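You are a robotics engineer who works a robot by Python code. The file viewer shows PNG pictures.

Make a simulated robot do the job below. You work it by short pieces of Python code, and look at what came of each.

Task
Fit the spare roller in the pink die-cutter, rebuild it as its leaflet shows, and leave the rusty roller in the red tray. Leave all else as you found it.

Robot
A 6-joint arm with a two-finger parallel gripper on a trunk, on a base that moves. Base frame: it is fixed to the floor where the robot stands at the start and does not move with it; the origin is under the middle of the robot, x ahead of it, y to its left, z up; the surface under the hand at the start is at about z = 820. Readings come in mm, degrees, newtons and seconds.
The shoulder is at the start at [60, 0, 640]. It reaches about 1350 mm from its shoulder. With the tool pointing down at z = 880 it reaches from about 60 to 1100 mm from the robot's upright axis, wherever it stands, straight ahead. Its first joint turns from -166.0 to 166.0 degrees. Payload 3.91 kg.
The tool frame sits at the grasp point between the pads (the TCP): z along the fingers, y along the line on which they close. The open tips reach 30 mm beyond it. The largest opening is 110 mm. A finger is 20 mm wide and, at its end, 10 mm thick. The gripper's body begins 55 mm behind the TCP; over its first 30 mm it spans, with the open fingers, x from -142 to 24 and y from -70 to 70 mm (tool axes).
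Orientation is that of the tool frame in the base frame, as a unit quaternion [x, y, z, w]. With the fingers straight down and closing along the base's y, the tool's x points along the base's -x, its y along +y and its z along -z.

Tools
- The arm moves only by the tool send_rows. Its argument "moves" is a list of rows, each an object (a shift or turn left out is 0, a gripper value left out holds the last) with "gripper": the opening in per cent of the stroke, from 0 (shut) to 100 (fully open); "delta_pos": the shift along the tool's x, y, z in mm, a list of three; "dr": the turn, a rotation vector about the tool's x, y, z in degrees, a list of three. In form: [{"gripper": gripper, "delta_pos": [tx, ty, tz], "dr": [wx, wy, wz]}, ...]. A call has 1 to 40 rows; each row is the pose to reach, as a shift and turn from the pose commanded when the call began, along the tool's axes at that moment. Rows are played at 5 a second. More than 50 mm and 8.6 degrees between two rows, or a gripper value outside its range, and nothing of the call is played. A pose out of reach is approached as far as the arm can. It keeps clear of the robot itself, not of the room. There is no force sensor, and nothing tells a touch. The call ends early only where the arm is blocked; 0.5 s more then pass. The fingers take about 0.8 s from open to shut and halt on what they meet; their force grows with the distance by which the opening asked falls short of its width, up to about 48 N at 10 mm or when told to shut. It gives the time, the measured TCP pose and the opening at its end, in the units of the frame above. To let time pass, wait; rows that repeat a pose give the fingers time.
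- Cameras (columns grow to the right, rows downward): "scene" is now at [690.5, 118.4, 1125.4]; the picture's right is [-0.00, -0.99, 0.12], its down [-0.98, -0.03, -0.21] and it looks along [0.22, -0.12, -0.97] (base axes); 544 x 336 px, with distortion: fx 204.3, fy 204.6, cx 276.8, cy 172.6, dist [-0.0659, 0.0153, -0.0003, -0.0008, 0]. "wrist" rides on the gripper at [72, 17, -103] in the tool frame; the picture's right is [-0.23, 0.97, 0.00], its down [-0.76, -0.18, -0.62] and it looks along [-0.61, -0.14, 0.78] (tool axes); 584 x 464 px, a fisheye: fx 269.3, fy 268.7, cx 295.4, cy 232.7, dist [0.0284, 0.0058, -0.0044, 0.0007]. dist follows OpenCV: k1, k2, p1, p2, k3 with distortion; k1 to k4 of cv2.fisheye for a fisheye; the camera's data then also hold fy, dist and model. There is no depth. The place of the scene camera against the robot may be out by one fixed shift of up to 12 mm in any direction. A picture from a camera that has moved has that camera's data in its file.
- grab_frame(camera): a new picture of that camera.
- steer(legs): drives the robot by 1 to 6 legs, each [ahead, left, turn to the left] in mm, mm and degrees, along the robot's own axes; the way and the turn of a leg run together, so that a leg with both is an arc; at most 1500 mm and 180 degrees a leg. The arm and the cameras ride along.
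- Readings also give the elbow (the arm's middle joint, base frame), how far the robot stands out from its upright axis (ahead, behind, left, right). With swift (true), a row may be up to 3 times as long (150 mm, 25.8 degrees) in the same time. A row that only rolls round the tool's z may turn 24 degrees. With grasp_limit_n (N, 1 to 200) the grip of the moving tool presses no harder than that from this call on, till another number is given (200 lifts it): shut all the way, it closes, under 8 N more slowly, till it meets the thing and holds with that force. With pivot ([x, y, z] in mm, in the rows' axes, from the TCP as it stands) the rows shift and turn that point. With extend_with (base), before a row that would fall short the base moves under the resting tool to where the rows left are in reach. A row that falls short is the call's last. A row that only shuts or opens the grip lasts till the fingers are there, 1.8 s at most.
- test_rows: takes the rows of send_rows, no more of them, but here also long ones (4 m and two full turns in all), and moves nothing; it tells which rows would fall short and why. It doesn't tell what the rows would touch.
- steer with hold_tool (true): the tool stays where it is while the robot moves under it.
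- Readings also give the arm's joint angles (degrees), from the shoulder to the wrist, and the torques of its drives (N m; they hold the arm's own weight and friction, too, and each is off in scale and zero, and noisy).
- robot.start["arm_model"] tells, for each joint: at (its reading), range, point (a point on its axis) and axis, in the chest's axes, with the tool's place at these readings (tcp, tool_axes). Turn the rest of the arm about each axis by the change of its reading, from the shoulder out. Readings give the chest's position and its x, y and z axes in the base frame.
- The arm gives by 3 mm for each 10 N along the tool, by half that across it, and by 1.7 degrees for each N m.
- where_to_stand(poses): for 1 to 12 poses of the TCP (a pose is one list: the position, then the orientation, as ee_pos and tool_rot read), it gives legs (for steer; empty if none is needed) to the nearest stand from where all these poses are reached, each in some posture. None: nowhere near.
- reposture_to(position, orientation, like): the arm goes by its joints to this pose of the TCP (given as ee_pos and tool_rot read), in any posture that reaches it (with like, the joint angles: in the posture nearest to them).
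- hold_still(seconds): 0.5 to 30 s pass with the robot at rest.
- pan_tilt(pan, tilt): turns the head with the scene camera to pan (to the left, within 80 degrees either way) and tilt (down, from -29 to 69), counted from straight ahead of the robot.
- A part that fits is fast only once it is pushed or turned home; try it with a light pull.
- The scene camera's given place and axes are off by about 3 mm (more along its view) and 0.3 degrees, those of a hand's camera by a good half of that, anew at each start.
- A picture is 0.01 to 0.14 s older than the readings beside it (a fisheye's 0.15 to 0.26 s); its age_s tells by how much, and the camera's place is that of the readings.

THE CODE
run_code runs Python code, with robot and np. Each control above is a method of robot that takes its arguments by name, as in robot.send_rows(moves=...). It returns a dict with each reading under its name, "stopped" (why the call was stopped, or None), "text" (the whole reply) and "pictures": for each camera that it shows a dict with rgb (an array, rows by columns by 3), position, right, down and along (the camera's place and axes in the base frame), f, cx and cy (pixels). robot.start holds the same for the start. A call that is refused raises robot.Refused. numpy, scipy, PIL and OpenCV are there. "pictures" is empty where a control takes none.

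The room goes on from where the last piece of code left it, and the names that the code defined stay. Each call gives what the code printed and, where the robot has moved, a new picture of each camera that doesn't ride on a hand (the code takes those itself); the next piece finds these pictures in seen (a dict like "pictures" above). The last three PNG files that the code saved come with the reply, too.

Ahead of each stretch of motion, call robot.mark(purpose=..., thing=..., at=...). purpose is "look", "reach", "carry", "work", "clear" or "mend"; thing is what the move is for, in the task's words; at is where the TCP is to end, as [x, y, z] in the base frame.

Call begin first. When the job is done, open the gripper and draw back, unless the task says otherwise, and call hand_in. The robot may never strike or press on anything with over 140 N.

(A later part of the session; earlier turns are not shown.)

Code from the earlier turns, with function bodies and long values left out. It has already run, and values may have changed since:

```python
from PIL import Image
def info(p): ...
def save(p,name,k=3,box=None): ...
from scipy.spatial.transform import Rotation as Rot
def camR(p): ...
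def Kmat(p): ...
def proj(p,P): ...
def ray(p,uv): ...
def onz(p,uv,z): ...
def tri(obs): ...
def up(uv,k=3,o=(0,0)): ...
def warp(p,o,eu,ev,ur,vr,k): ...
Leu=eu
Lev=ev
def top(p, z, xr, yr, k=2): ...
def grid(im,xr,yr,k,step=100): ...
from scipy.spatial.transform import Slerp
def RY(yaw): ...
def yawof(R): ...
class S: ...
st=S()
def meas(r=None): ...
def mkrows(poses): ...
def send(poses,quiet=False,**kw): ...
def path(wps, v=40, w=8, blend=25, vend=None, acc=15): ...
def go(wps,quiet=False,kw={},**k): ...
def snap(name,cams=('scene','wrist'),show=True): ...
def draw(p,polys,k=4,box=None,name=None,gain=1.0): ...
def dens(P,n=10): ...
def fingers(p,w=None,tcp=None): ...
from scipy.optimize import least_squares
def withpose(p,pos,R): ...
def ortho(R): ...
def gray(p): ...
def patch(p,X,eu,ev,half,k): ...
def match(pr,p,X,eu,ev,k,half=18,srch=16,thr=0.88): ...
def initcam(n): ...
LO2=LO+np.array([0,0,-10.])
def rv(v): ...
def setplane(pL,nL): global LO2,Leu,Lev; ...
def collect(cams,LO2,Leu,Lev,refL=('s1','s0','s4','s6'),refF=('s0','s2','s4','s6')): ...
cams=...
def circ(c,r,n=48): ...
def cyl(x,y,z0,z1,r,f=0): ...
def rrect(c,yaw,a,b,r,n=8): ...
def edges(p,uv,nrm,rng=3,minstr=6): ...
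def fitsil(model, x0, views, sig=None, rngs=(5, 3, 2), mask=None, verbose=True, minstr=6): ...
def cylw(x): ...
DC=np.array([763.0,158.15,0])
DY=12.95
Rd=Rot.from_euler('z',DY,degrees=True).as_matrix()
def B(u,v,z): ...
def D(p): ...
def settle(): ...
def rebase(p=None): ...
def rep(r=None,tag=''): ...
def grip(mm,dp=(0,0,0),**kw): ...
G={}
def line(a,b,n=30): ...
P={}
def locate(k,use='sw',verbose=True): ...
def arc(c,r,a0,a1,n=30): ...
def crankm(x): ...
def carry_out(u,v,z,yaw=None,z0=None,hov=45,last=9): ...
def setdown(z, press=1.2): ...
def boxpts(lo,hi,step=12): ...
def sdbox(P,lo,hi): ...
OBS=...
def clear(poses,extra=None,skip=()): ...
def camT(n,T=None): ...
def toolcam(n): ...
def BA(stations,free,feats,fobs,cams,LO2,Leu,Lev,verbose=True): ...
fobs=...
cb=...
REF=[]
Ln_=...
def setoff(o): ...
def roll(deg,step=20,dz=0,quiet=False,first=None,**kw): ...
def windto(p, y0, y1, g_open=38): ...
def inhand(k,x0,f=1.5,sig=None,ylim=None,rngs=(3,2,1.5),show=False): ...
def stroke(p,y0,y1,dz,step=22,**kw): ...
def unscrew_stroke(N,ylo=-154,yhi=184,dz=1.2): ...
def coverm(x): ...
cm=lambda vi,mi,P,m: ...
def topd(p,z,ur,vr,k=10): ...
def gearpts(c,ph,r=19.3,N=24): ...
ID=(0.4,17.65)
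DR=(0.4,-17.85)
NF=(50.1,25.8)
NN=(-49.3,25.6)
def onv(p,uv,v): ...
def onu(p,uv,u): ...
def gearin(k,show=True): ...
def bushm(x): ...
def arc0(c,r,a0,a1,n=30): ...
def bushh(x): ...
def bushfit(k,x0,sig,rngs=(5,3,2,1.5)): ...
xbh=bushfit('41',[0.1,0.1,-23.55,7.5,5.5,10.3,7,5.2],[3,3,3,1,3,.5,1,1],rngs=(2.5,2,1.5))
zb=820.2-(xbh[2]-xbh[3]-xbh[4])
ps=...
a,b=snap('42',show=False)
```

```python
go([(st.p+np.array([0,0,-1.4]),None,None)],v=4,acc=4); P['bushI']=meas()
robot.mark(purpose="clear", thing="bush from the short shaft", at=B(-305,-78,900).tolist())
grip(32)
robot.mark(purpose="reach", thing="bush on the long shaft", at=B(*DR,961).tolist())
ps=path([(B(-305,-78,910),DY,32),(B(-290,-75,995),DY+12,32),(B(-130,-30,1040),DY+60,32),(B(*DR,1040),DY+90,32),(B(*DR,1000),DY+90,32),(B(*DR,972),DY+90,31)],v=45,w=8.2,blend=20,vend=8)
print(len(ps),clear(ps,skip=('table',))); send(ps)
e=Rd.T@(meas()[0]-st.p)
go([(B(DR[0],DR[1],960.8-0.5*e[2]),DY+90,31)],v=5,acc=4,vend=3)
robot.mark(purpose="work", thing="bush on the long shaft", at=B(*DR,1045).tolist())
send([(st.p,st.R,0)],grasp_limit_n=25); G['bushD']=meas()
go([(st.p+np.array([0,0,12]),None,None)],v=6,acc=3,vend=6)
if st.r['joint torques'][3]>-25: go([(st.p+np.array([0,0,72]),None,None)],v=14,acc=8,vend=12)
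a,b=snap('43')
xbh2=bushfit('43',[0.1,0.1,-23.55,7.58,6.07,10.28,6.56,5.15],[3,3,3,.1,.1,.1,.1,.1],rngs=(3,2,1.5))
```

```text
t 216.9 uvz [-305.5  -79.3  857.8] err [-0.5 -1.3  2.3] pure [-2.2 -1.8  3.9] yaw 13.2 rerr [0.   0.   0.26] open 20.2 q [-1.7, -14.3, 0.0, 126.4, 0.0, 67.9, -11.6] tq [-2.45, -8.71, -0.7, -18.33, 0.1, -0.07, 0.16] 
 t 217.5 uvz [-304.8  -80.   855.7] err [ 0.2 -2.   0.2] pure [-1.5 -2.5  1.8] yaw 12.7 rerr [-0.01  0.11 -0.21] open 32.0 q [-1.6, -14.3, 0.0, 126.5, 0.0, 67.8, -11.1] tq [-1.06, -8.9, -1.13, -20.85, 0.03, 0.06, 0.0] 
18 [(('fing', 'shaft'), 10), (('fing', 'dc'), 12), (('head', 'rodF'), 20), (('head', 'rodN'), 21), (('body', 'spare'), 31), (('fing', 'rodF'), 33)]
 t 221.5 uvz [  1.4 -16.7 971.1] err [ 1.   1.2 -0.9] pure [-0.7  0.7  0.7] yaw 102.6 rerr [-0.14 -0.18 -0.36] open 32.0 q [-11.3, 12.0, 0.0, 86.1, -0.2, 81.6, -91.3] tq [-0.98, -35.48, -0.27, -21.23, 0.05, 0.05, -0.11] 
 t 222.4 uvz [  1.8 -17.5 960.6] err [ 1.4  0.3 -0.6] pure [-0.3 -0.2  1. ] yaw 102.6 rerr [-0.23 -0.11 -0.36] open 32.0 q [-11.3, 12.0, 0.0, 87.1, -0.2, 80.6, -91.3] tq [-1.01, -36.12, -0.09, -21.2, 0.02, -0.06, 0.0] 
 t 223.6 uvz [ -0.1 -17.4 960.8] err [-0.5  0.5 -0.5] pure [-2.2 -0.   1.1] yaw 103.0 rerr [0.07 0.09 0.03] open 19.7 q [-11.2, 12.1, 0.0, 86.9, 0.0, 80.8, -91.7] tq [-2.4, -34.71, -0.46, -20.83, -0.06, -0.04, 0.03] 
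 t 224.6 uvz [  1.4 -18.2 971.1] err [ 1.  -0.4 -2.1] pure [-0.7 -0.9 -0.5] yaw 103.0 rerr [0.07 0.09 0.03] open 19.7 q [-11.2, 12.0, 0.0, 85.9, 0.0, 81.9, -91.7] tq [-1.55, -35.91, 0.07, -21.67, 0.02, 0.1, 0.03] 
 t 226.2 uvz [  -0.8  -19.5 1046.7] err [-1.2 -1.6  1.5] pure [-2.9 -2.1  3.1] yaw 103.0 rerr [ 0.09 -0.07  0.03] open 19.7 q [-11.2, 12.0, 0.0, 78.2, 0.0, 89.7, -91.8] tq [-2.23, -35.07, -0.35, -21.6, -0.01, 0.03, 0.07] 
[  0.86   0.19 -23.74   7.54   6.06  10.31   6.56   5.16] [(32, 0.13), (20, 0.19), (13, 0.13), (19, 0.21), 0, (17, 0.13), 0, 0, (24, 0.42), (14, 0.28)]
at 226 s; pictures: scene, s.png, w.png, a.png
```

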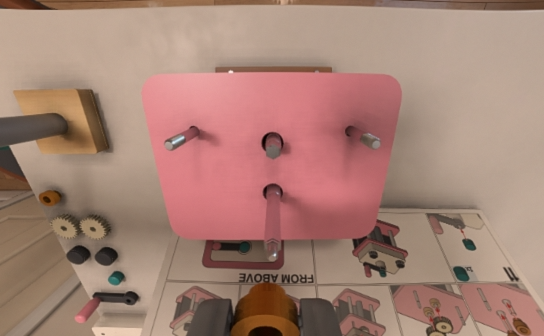

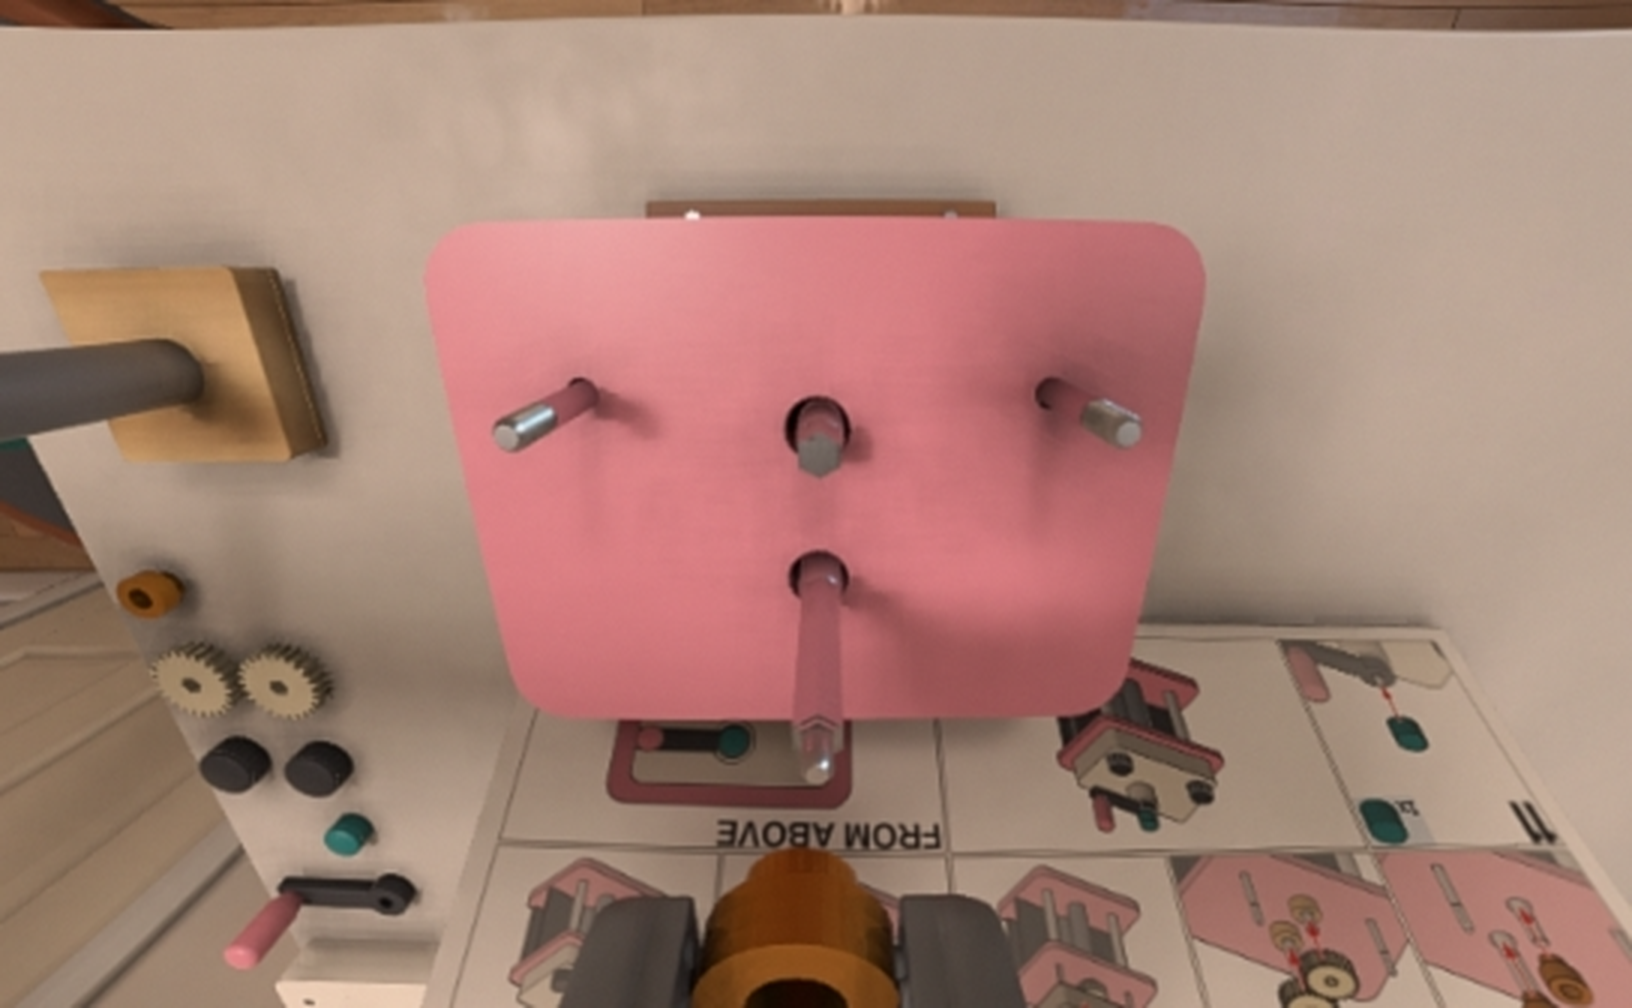

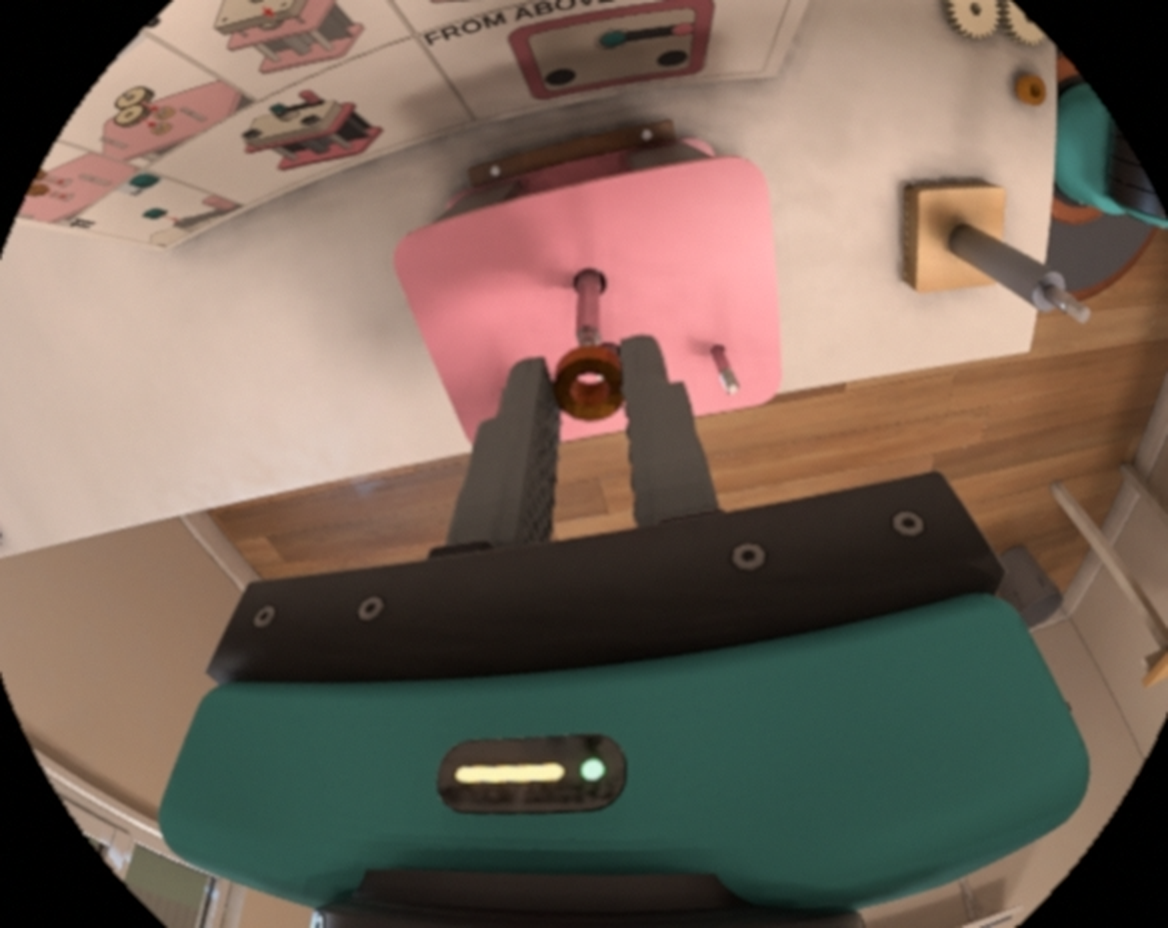

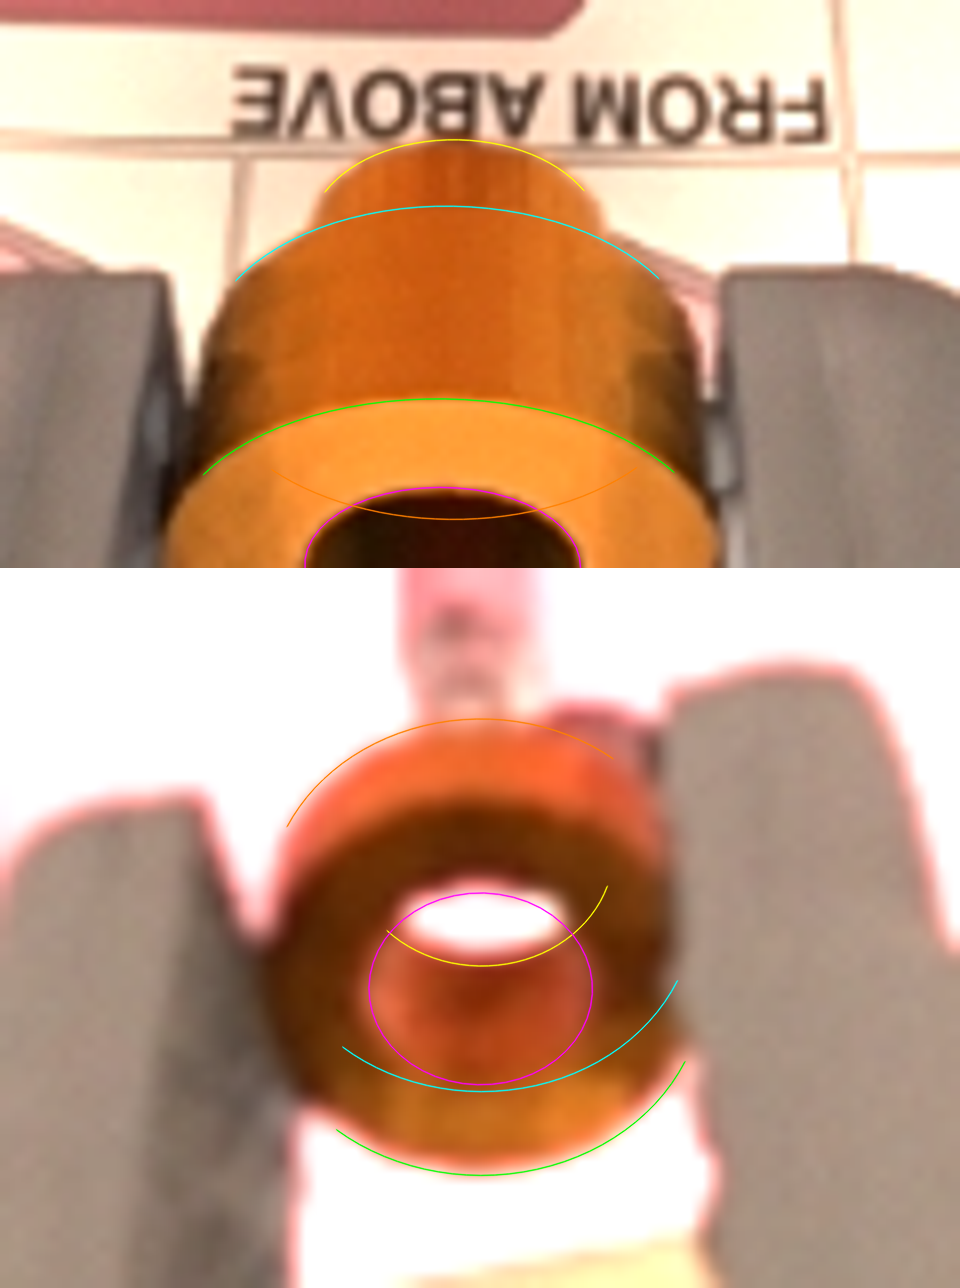

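```python
robot.mark(purpose="carry", thing="bush from the long shaft", at=B(-262,-78,857.5).tolist())
ps=path([(B(-130,-30,1046),DY+60,None),(B(-266,-75,995),DY+10,None),(B(-264,-78,910),DY,None),(B(-264,-78,866),DY,None)],v=45,w=8.2,blend=40,vend=10)
print(len(ps),clear(ps,skip=('table',))); send(ps)
setdown(857.6,1.5); P['bushD']=meas()
robot.mark(purpose="clear", thing="bush from the long shaft", at=B(-264,-78,900).tolist())
grip(32)
AM=robot.start['arm_model']; CH=np.array([62.,0.2,639.4]); CR=np.array([[1,0,-.0035],[0,1,-.0005],[.0035,.0005,1]]).T
def FK(q,full=False):
    Rr=np.eye(3); t=np.zeros(3); pts=[]
    for i in range(7):
        ax=np.array(AM['axis'][i]); pt=np.array(AM['point'][i]); pts.append(CH+CR@(Rr@pt+t))
        if np.linalg.norm(ax)<.5: continue
        Ri=rv(ax/np.linalg.norm(ax)*(q[i]-AM['at'][i])); t=t+Rr@(pt-Ri@pt); Rr=Rr@Ri
    p=CH+CR@(Rr@np.array(AM['tcp'])+t); R=CR@Rr@np.array(AM['tool_axes']).T
    return (p,R,pts) if full else (p,R)
def IK(p,R,q0):
    def f(x):
        pp,RR=FK(np.insert(x,2,0)); return np.r_[pp-p,Rot.from_matrix(ortho(RR)@R.T).as_rotvec(degrees=True)*5]
    s=least_squares(f,np.delete(np.array(q0,float),2)); return np.insert(s.x,2,0),np.abs(s.fun).max()
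q=st.r['joint angles']; print(FK(q)[0],meas()[0])
def RH(az,up=1):
    z=np.array([np.cos(np.radians(az)),np.sin(np.radians(az)),0]); y=np.array([0,0,up*1.]); return np.stack([np.cross(y,z),y,z],1)
for upv in(1,-1):
  for daz in (0,15,30):
    for P_ in [(0,66,926),(0,66,1010),(185,165,824),(185,165,1000)]:
        q,e=IK(B(*P_),RH(DY-90+daz,upv),[-30,15,0,90,70,100,upv*10.]); q2,e2=IK(B(*P_),RH(DY-90+daz,upv),[-30,15,0,90,-70,100,upv*10.])
        print(upv,daz,P_,q.round(0),round(e,1),'|',q2.round(0),round(e2,1))
```

```text
16 [(('body', 'spare'), 14), (('fing', 'shaft'), 21), (('head', 'leaf'), 23), (('head', 'spare'), 43), (('cam', 'spare'), 57), (('fing', 'rodN'), 60)]
 t 230.1 uvz [-266.4  -78.6  865.9] err [-2.4 -0.6 -0.1] pure [-4.1 -1.1  1.5] yaw 12.7 rerr [ 0.01 -0.11 -0.21] open 19.7 q [-2.8, -10.9, 0.0, 122.5, 0.2, 68.2, -10.1] tq [-1.78, -12.63, -0.81, -20.56, -0.22, 0.0, 0.0] 
 t 231.0 uvz [-265.4  -78.   856.7] err [-1.4  0.   0.5] pure [-3.1 -0.5  2.1] yaw 12.7 rerr [ 0.13 -0.1  -0.21] open 19.7 q [-2.8, -10.5, 0.0, 123.2, 0.2, 67.2, -10.1] tq [-1.37, -10.1, 0.3, -19.26, -0.03, -0.29, -0.01] 
 t 231.6 uvz [-264.8  -77.7  856.7] err [-0.8  0.3  0.5] pure [-2.5 -0.2  2.1] yaw 12.7 rerr [ 0.11  0.01 -0.21] open 31.9 q [-2.8, -10.5, 0.0, 123.2, 0.2, 67.2, -10.1] tq [-1.37, -12.89, -0.35, -20.49, -0.07, -0.22, 0.01] 
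[520.57797808  23.13540454 857.29998951] [522.3  23.1 856.7]
1 0 (0, 66, 926) [-33.  23.   0.  98. 101. 253.  33.] 0.0 | [ -33.   23.    0.   98.  -79.  107. -147.] 0.0
1 0 (0, 66, 1010) [-33.  20.   0.  93.  98. 251.  24.] 0.0 | [ -33.   20.    0.   93.  -82.  109. -156.] 0.0
1 0 (185, 165, 824) [-35.  46.   0.  69. 100. 250.  27.] 0.0 | [ -35.   46.    0.   69.  -80.  110. -153.] 0.0
1 0 (185, 165, 1000) [-35.  42.   0.  58.  94. 248.  11.] 0.0 | [ -35.   42.    0.   58.  -86.  112. -169.] 0.0
1 15 (0, 66, 926) [-34.  19.   0. 105.  93. 265.  33.] 0.0 | [ -34.   19.    0.  105.  -87.   95. -147.] 0.0
1 15 (0, 66, 1010) [-34.  15.   0. 100.  93. 264.  25.] 0.0 | [ -34.   15.    0.  100.  -87.   96. -155.] 0.0
1 15 (185, 165, 824) [-36.  41.   0.  78.  94. 263.  30.] 0.0 | [ -36.   41.    0.   78.  -86.   97. -150.] 0.0
1 15 (185, 165, 1000) [-36.  36.   0.  69.  92. 262.  15.] 0.0 | [ -36.   36.    0.   69.  -88.   98. -165.] 0.0
1 30 (0, 66, 926) [-34.  14.   0. 111.  85. -83.  36.] 0.0 | [ -34.   14.    0.  111.  -95.   83. -144.] 0.0
1 30 (0, 66, 1010) [-34.  10.   0. 106.  86. -82.  27.] 0.0 | [ -34.   10.    0.  106.  -94.   82. -153.] 0.0
1 30 (185, 165, 824) [-36.  36.   0.  87.  86. -84.  34.] 0.0 | [ -36.   36.    0.   87.  -94.   84. -146.] 0.0
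1 30 (185, 165, 1000) [-36.  30.   0.  78.  88. -83.  19.] 0.0 | [ -36.   30.    0.   78.  -92.   83. -161.] 0.0
-1 0 (0, 66, 926) [-33.  23.   0.  98. -79. 107.  33.] 0.0 | [-33.  23.   0.  98. -79. 107.  33.] 0.0
-1 0 (0, 66, 1010) [-33.  20.   0.  93. -82. 109.  24.] 0.0 | [-33.  20.   0.  93. -82. 109.  24.] 0.0
-1 0 (185, 165, 824) [-35.  46.   0.  69. -80. 110.  27.] 0.0 | [-35.  46.   0.  69. -80. 110.  27.] 0.0
-1 0 (185, 165, 1000) [-35.  42.   0.  58. -86. 112.  11.] 0.0 | [-35.  42.   0.  58. -86. 112.  11.] 0.0
-1 15 (0, 66, 926) [-34.  19.   0. 105. -87.  95.  33.] 0.0 | [-34.  19.   0. 105. -87.  95.  33.] 0.0
-1 15 (0, 66, 1010) [-34.  15.   0. 100. -87.  96.  25.] 0.0 | [-34.  15.   0. 100. -87.  96.  25.] 0.0
-1 15 (185, 165, 824) [-36.  41.   0.  78. -86.  97.  30.] 0.0 | [-36.  41.   0.  78. -86.  97.  30.] 0.0
-1 15 (185, 165, 1000) [-36.  36.   0.  69. -88.  98.  15.] 0.0 | [-36.  36.   0.  69. -88.  98.  15.] 0.0
-1 30 (0, 66, 926) [-34.  14.   0. 111. -95.  83.  36.] 0.0 | [-34.  14.   0. 111. -95.  83.  36.] 0.0
-1 30 (0, 66, 1010) [-34.  10.   0. 106. -94.  82.  27.] 0.0 | [-34.  10.   0. 106. -94.  82.  27.] 0.0
-1 30 (185, 165, 824) [-36.  37.   0.  87. -94.  84.  34.] 0.0 | [-36.  37.   0.  87. -94.  84.  34.] 0.0
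-1 30 (185, 165, 1000) [-36.  30.   0.  78. -92.  83.  19.] 0.0 | [-36.  30.   0.  78. -92.  83.  19.] 0.0
at 232 s; pictures: scene
```

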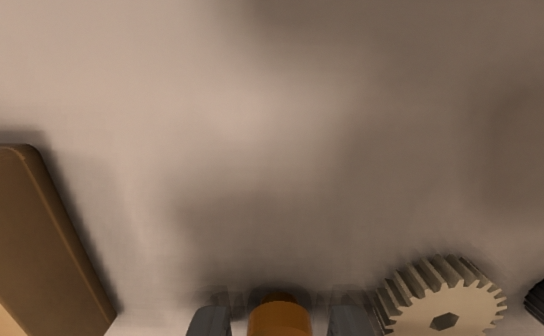

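```python
AZ=DY-90+10; RP=RH(AZ,-1); zP=RP[:,2]
print(RP.round(3))
PG=B(0.6,59.4,926.3)-zP*6      # TCP of the plate grip: tips 24 mm over the edge
def armclear(ps,q0):
    q=np.array(q0,float); best={}; Q=[]
    for p,R,g in ps:
        q,e=IK(p,R,q); Q.append(q); pts=FK(q,True)[2]
        seg=np.vstack([np.linspace(pts[4],pts[5],15),np.linspace(pts[3],pts[4],5)]); Qd=(seg-DC)@Rd
        for on,b in OBS.items(): best[on]=min(best.get(on,1e9),sdbox(Qd,*b).min()-55)
        best['leaf']=min(best.get('leaf',1e9),sdbox((seg-LO2)@np.stack([Leu,Lev,Ln_],1),(-395,-28,-4),(12,280,4)).min()-55)
    Q=np.array(Q); return {k:round(v) for k,v in best.items() if v<80},Q.min(0).round(0),Q.max(0).round(0)
Rm=Slerp([0,1],Rot.from_matrix([RY(DY),RP]))
ps=path([(B(-265,-78,915),DY,32),(B(-255,-70,1020),DY,32),(B(-150,90,1040),Rm(0.45).as_matrix(),32),(PG-zP*95+np.array([0,0,25]),RP,32),(PG-zP*55,RP,32)],v=45,w=8,blend=40,vend=10)
print(len(ps),clear(ps),armclear(ps,st.r['joint angles']))
print(robot.test_rows(moves=mkrows(ps))['text'])
PT=PG+Rd@np.array([190,101.5,824.2-926.3])
pp=[(PG,RP,30),(PG+np.array([0,0,85]),RP,30),(PT+np.array([0,0,187]),RP,30),(PT,RP,30)]
print(robot.test_rows(moves=mkrows([ps[8],ps[14],ps[-1]]+pp))['text'])
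```

```text
[[-0.921  0.     0.39 ]
 [-0.39   0.    -0.921]
 [-0.    -1.     0.   ]]
19 [(('body', 'spare'), 14), (('fing', 'table'), 20), (('head', 'leaf'), 23), (('fing', 'dc'), 28), (('fing', 'spare'), 36), (('head', 'spare'), 46)] ({}, array([-41., -12.,   0.,  98., -82.,  69., -10.]), array([ -3.,  21.,   0., 122.,   0., 105.,  33.]))
every row is in reach
every row is in reach
at 232 s; pictures: scene
```

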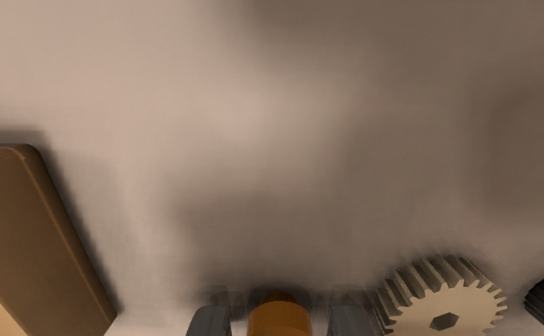

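```python
print('chair leg',onz(cams['s19'],up((1445,660)),0),'cabinet',onz(cams['s19'],up((1510,740)),0),onz(cams['s19'],up((1295,975)),0),'leg2',onz(cams['s4'],up((270,778)),0))
robot.mark(purpose="reach", thing="top plate", at=PG.tolist())
send(ps); settle(); rep()
a,b=snap('44')
```

```text
chair leg [ 739.09353742 1689.67365904    0.        ] cabinet [ 807.86551523 2029.60918945    0.        ] [1675.51756646 2241.88506488    0.        ] leg2 [-607.49165017 1383.42537938    0.        ]
 t 235.9 uvz [-10.1 121.6 927.9] err [-0.1  2.1  1.6] pure [-1.8  1.6  3.2] yaw 22.9 rerr [-0.02  0.08 -0.03] open 31.9 q [-38.3, 20.6, 0.0, 100.9, -81.7, 103.0, 32.7] tq [-1.62, -41.64, -0.61, -19.05, -1.26, 0.71, 0.08] 
 t 236.4 uvz [-10.  121.5 927.9] err [-0.   2.   1.6] pure [-1.7  1.5  3.2] yaw 23.0 rerr [0.13 0.19 0.05] open 31.9 q [-38.3, 20.6, 0.0, 100.9, -81.6, 103.0, 32.7] tq [-1.57, -41.81, -0.72, -18.99, -1.31, 0.75, 0.11]
at 236 s; pictures: scene, s.png, w.png
```

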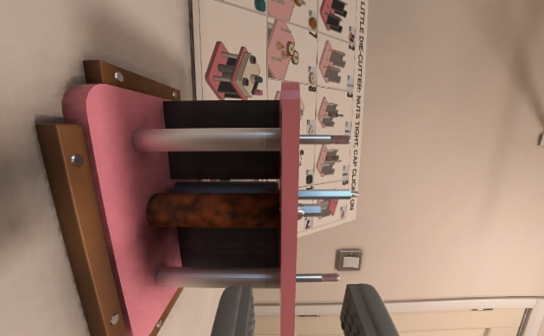

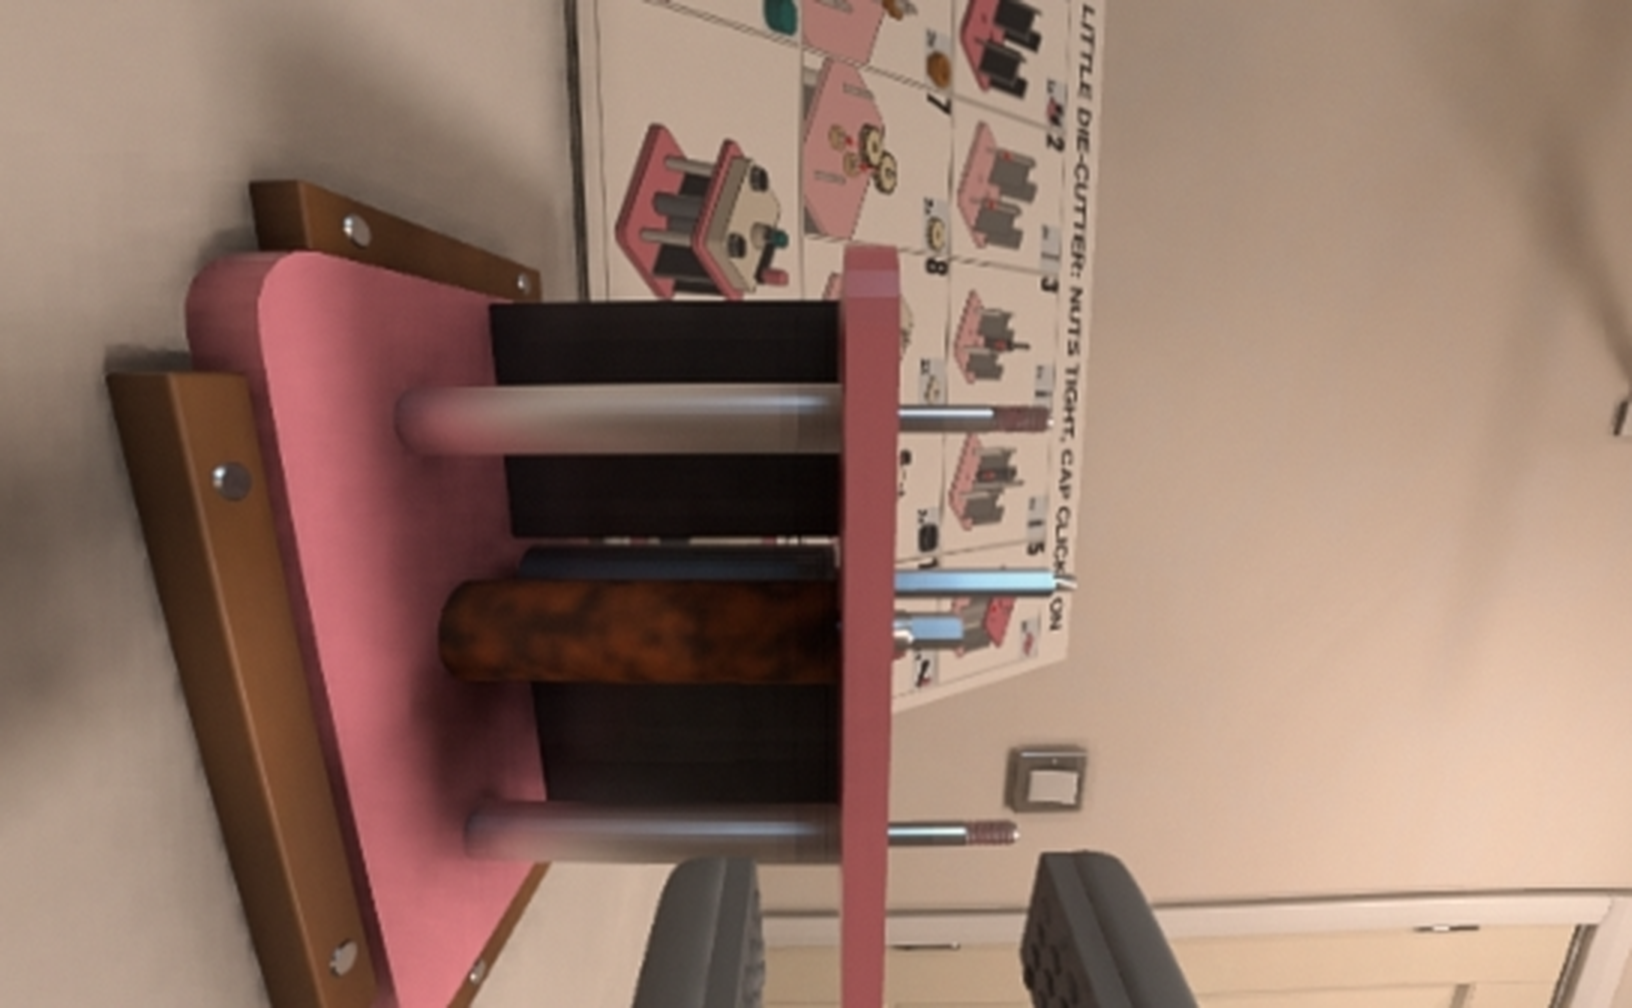

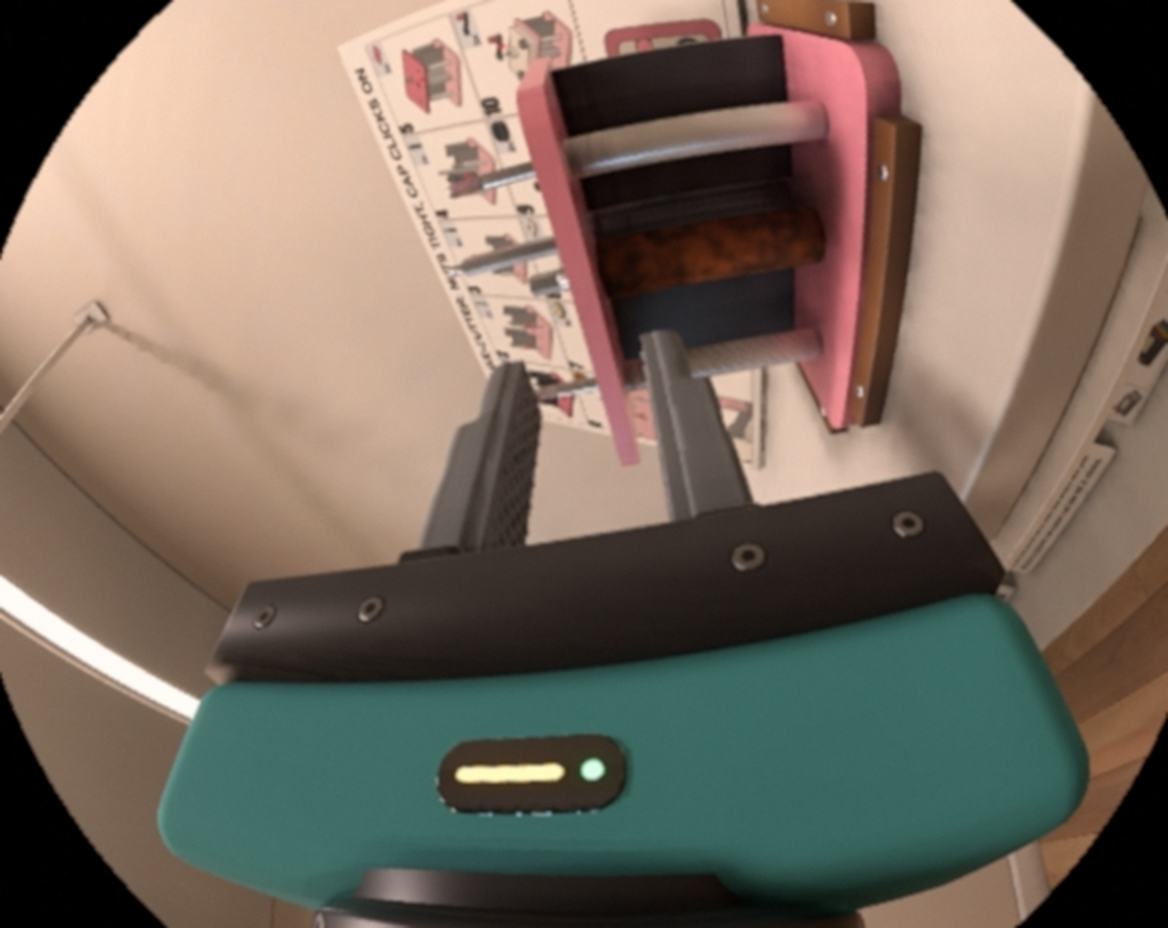

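```python
fobs+=[('s44',-1,1,up((752,859))),('s44',-1,-1,up((1041,854))),('s33',-1,1,up((597,916))),('s33',-1,-1,up((1082,913)))]
for n in ('s44','w44','s33','w33'): cb[n]=camT(n)
for it in range(2):
    feats=collect(cb,LO2,Leu,Lev,refL=('s1','s0','s4','s6'))
    (Hw,Hs,T,C,_,_,fg,SH),(pL,nL)=BA(['3','4','6','15','19','33','44'],['s0','s1','s2'],feats,fobs,cb,LO2,Leu,Lev,it==1); setplane(pL,nL)
    cb={n:C[n] for n in cb}
cams.update(cb)
def mkref():
    global REF,Ln_
    REF=[]
    for f in feats:
        if len(f['o'])>=3:
            n0=next(iter(f['o'])); r_=ray(cams[n0],f['o'][n0]); O=cams[n0]['position']
            if f['kind']=='L':
                Ln_=np.cross(Leu,Lev); REF.append((cams[n0],O+r_*((LO2-O)@Ln_)/(r_@Ln_),Leu,Lev,1.5,8))
            else: REF.append((cams[n0],O+r_*(1.5-O[2])/r_[2],np.eye(3)[0],np.eye(3)[1],.25,4))
mkref()
c=cams
for nm,o in [('rodF',[('s33',up((690,353))),('w33',up((671,436),2)),('s44',up((1053,420)))]),('rodN',[('s33',up((735,850))),('w33',up((622,198),2)),('s44',up((1019,833)))])]:
    X=tri([(c[n],uv) for n,uv in o]); print(nm,D(X[0]),X[1])
def side(x):
    return [(line(B(-60,59.4,x[0]),B(62,59.4,x[0])),'curve'),(line(B(-60,59.4,x[1]),B(62,59.4,x[1])),'curve'),(line(B(-60,60,x[2]),B(62,60,x[2])),'curve')]
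xs=fitsil(side,[930,922.5,834],[c['s44'],c['w44']],rngs=(4,2,1.5),minstr=3)
def vcyl(u,v,z0,z1,r): return [circ(B(u,v,z0),r),circ(B(u,v,z1),r)]
pol=[m[0] for m in side(xs)]+vcyl(*ID,xs[2],920.5,11.5)+vcyl(*NF,xs[2],922.5,6)+vcyl(*NN,xs[2],922.5,6)+vcyl(*DR,xs[2],920.5,11.5)
draw(c['s44'],pol,4,(30,50,400,336),'a.png',1.3);
```

```text
Hw [  72.89   18.1  -105.45] [-0.04  0.02  0.01] sd [0.22 0.15 0.39 0.05 0.05 0.06]
Hs [-68.07   0.79 -19.6 ] [-0.18  0.28  0.15] sd [0.18 0.11 0.3  0.05 0.05 0.05] shift [ 3.73  1.3  -7.24]
stations [[ 0.29 -0.01  0.37 -0.01 -0.07  0.02]
 [-0.07 -0.28  0.19 -0.03  0.07  0.05]
 [ 0.18  0.76 -0.27 -0.07 -0.04 -0.03]
 [-0.73  0.1   0.03  0.08 -0.06 -0.04]
 [ 0.13 -0.01 -0.39  0.02 -0.02  0.06]
 [ 0.45 -0.5   0.24  0.06  0.03 -0.01]
 [-0.33 -0.07 -0.14 -0.01 -0.04 -0.08]]
pl,fl,fg [ 0.01 -0.    0.    1.18 -0.02 -0.03 -0.21  0.81 -0.07]
{'s44': (142, 0.14), 'w19': (190, 0.18), 'w44': (98, 0.2), 's1': (161, 0.11), 's0': (131, 0.12), 's19': (58, 0.22), 's33': (123, 0.14), 'w33': (218, 0.18), 'w6': (248, 0.16), 's15': (114, 0.13), 'w15': (210, 0.18), 's4': (99, 0.18), 's6': (108, 0.11), 'w3': (66, 0.26), 's3': (93, 0.16), 's2': (43, 0.2)}
[[-1.0, -0.4], [-0.6, 0.2], [-0.1, 0.0], [0.1, -0.1], [0.1, 0.0], [-0.1, 0.3], [-0.1, -0.1], [0.1, 0.2], [0.1, -0.2], [-0.2, -0.0], [0.3, 0.0], [-0.3, -0.3], [-0.5, 0.6], [-0.6, 0.3], [-0.4, 0.0], [-0.5, 0.0], [0.2, 0.3], [-0.2, 0.5], [-0.7, -0.1], [0.3, -0.7]]
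rodF [ 50.19  25.96 965.9 ] [array([-0.5,  0.8]), array([0. , 0.7]), array([-0.7,  0.2])]
rodN [-49.14  25.92 965.7 ] [array([-0.2,  1.4]), array([0.5, 0.3]), array([-1. , -0.6])]
[930.23 922.08 833.06] [(108, 0.16), (107, 0.2), (108, 0.11), (70, 0.36), (70, 0.31), (34, 1.13)]
at 236 s; pictures: a.png
```

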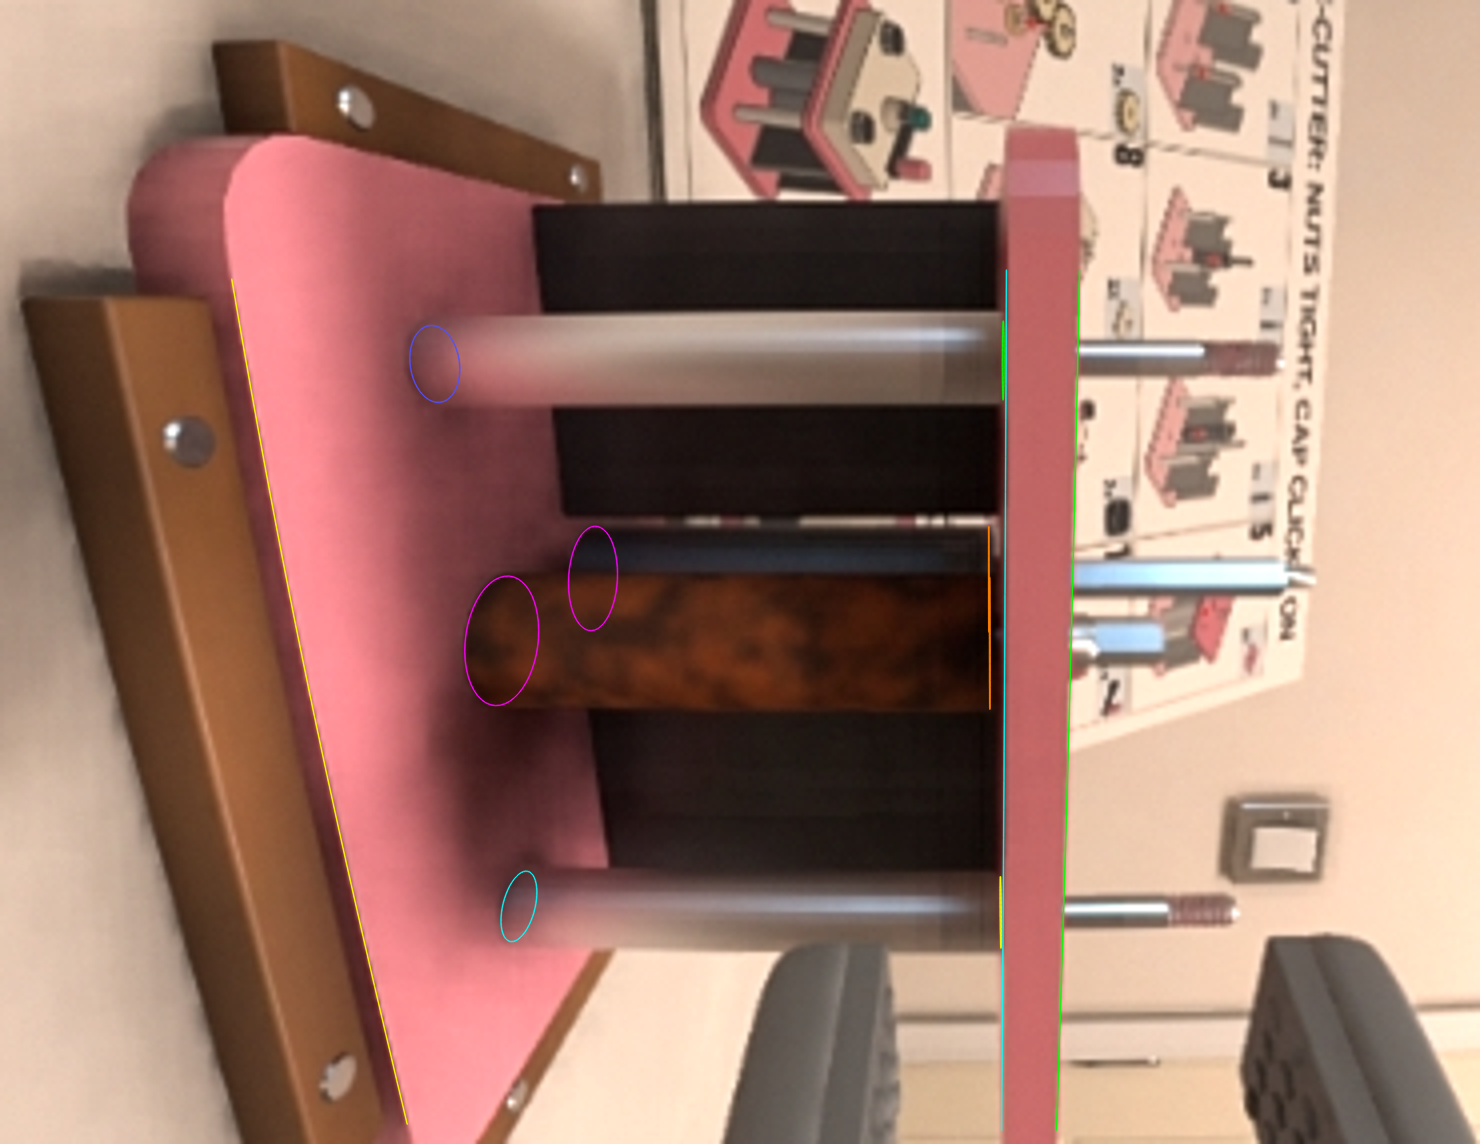

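```python
PG=B(0.6,59.4,926.15)-zP*6
setoff((-1.7,0.3,2.2))
go([(PG,RP,26)],v=16,acc=7,vend=4)
a,b=snap('45')
```

```text
t 237.9 uvz [  1.1  64.6 925.9] err [ 1.5 -0.8 -0.2] pure [-0.2 -0.5  2. ] yaw 22.9 rerr [ 0.08  0.43 -0.03] open 27.1 q [-34.0, 19.7, 0.0, 102.6, -83.9, 99.3, 32.8] tq [-1.24, -40.55, -0.32, -18.33, -1.43, 0.85, 0.17]
at 238 s; pictures: scene, s.png, w.png
```

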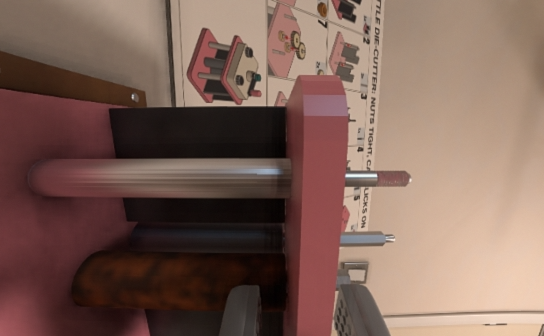

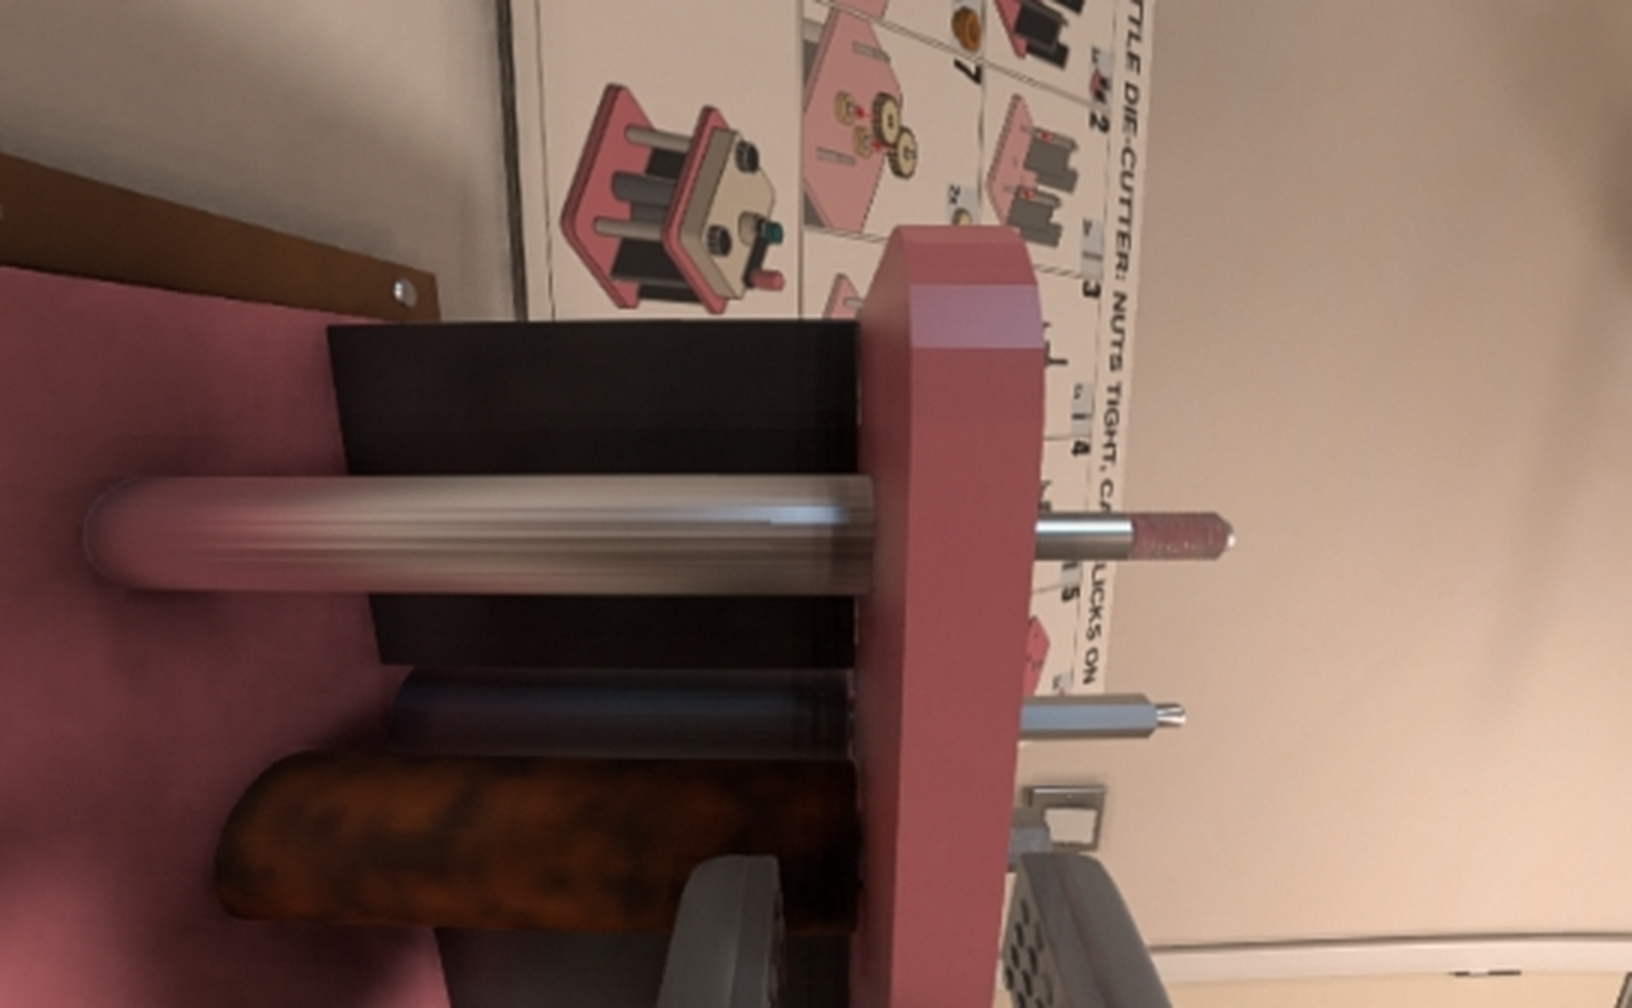

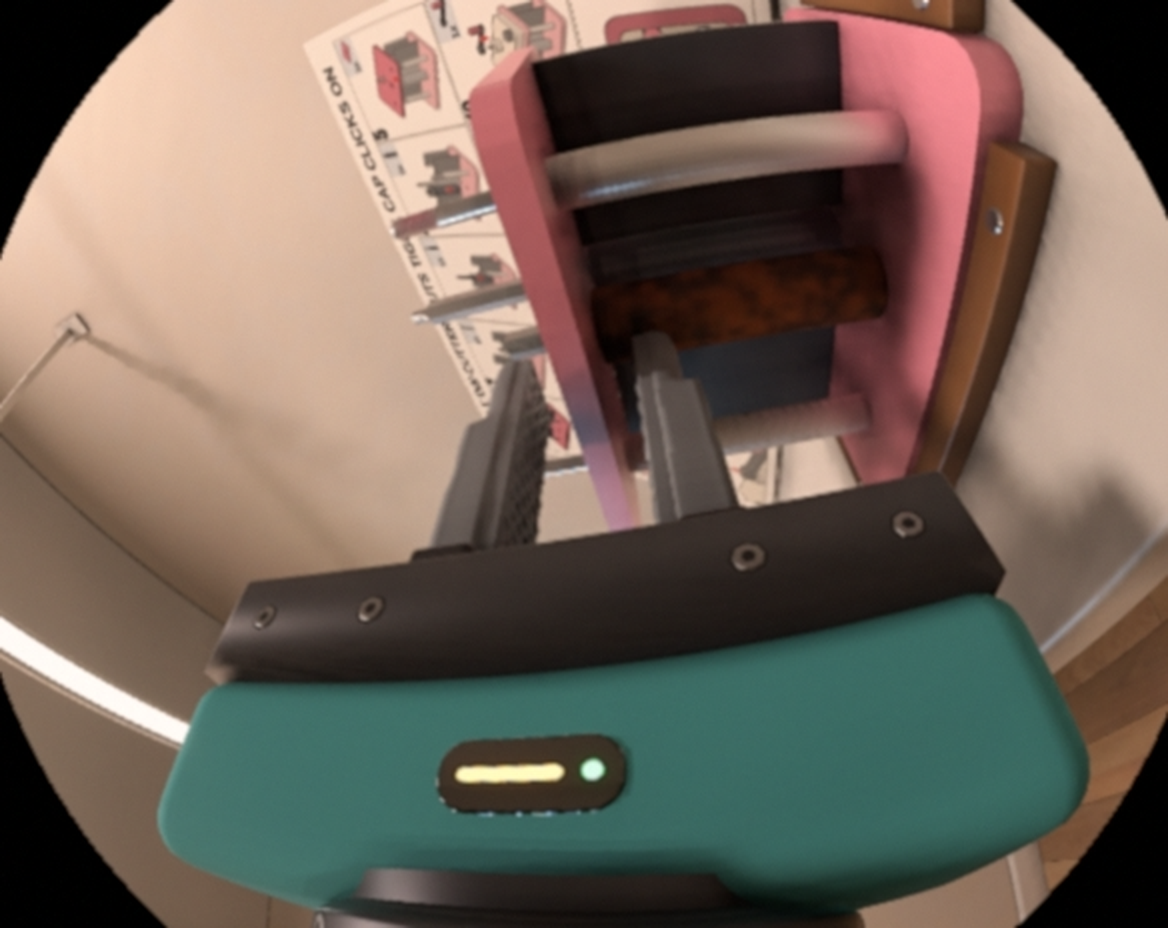

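```python
robot.mark(purpose="work", thing="top plate", at=(PG+np.array([0,0,85])).tolist())
send([(st.p,st.R,0)],grasp_limit_n=200); G['plate']=meas()
a,b=snap('46',show=False); Tg=locate('46','s'); print(D(Tg[0]))
go([(st.p+np.array([0,0,12]),None,None)],v=5,acc=3,vend=5)
a,b=snap('47')
```

```text
t 238.6 uvz [  1.3  64.5 926.4] err [ 1.7 -0.8  0.2] pure [ 0.  -0.5  2.5] yaw 22.9 rerr [-0.06 -0.1  -0.04] open 7.3 q [-34.0, 19.7, 0.0, 102.6, -84.1, 99.3, 33.1] tq [-0.94, -39.98, -0.02, -18.45, -1.02, 0.78, 0.08] 
locate 46 [  0.6   64.68 925.9 ] d [-0.69  0.17 -0.5 ] [ 0.04  0.01 -0.05] {'s': (53, 0.14)}
[  0.6   64.68 925.9 ]
 t 239.6 uvz [  0.8  65.  937.4] err [ 1.2 -0.3 -0.8] pure [-0.5  0.   1.5] yaw 23.1 rerr [ 0.33 -0.01  0.13] open 7.3 q [-34.0, 19.1, 0.0, 102.0, -84.0, 99.3, 32.0] tq [-1.59, -41.82, -0.7, -20.09, -1.84, 1.23, 0.27]
at 240 s; pictures: scene, s.png, w.png
```

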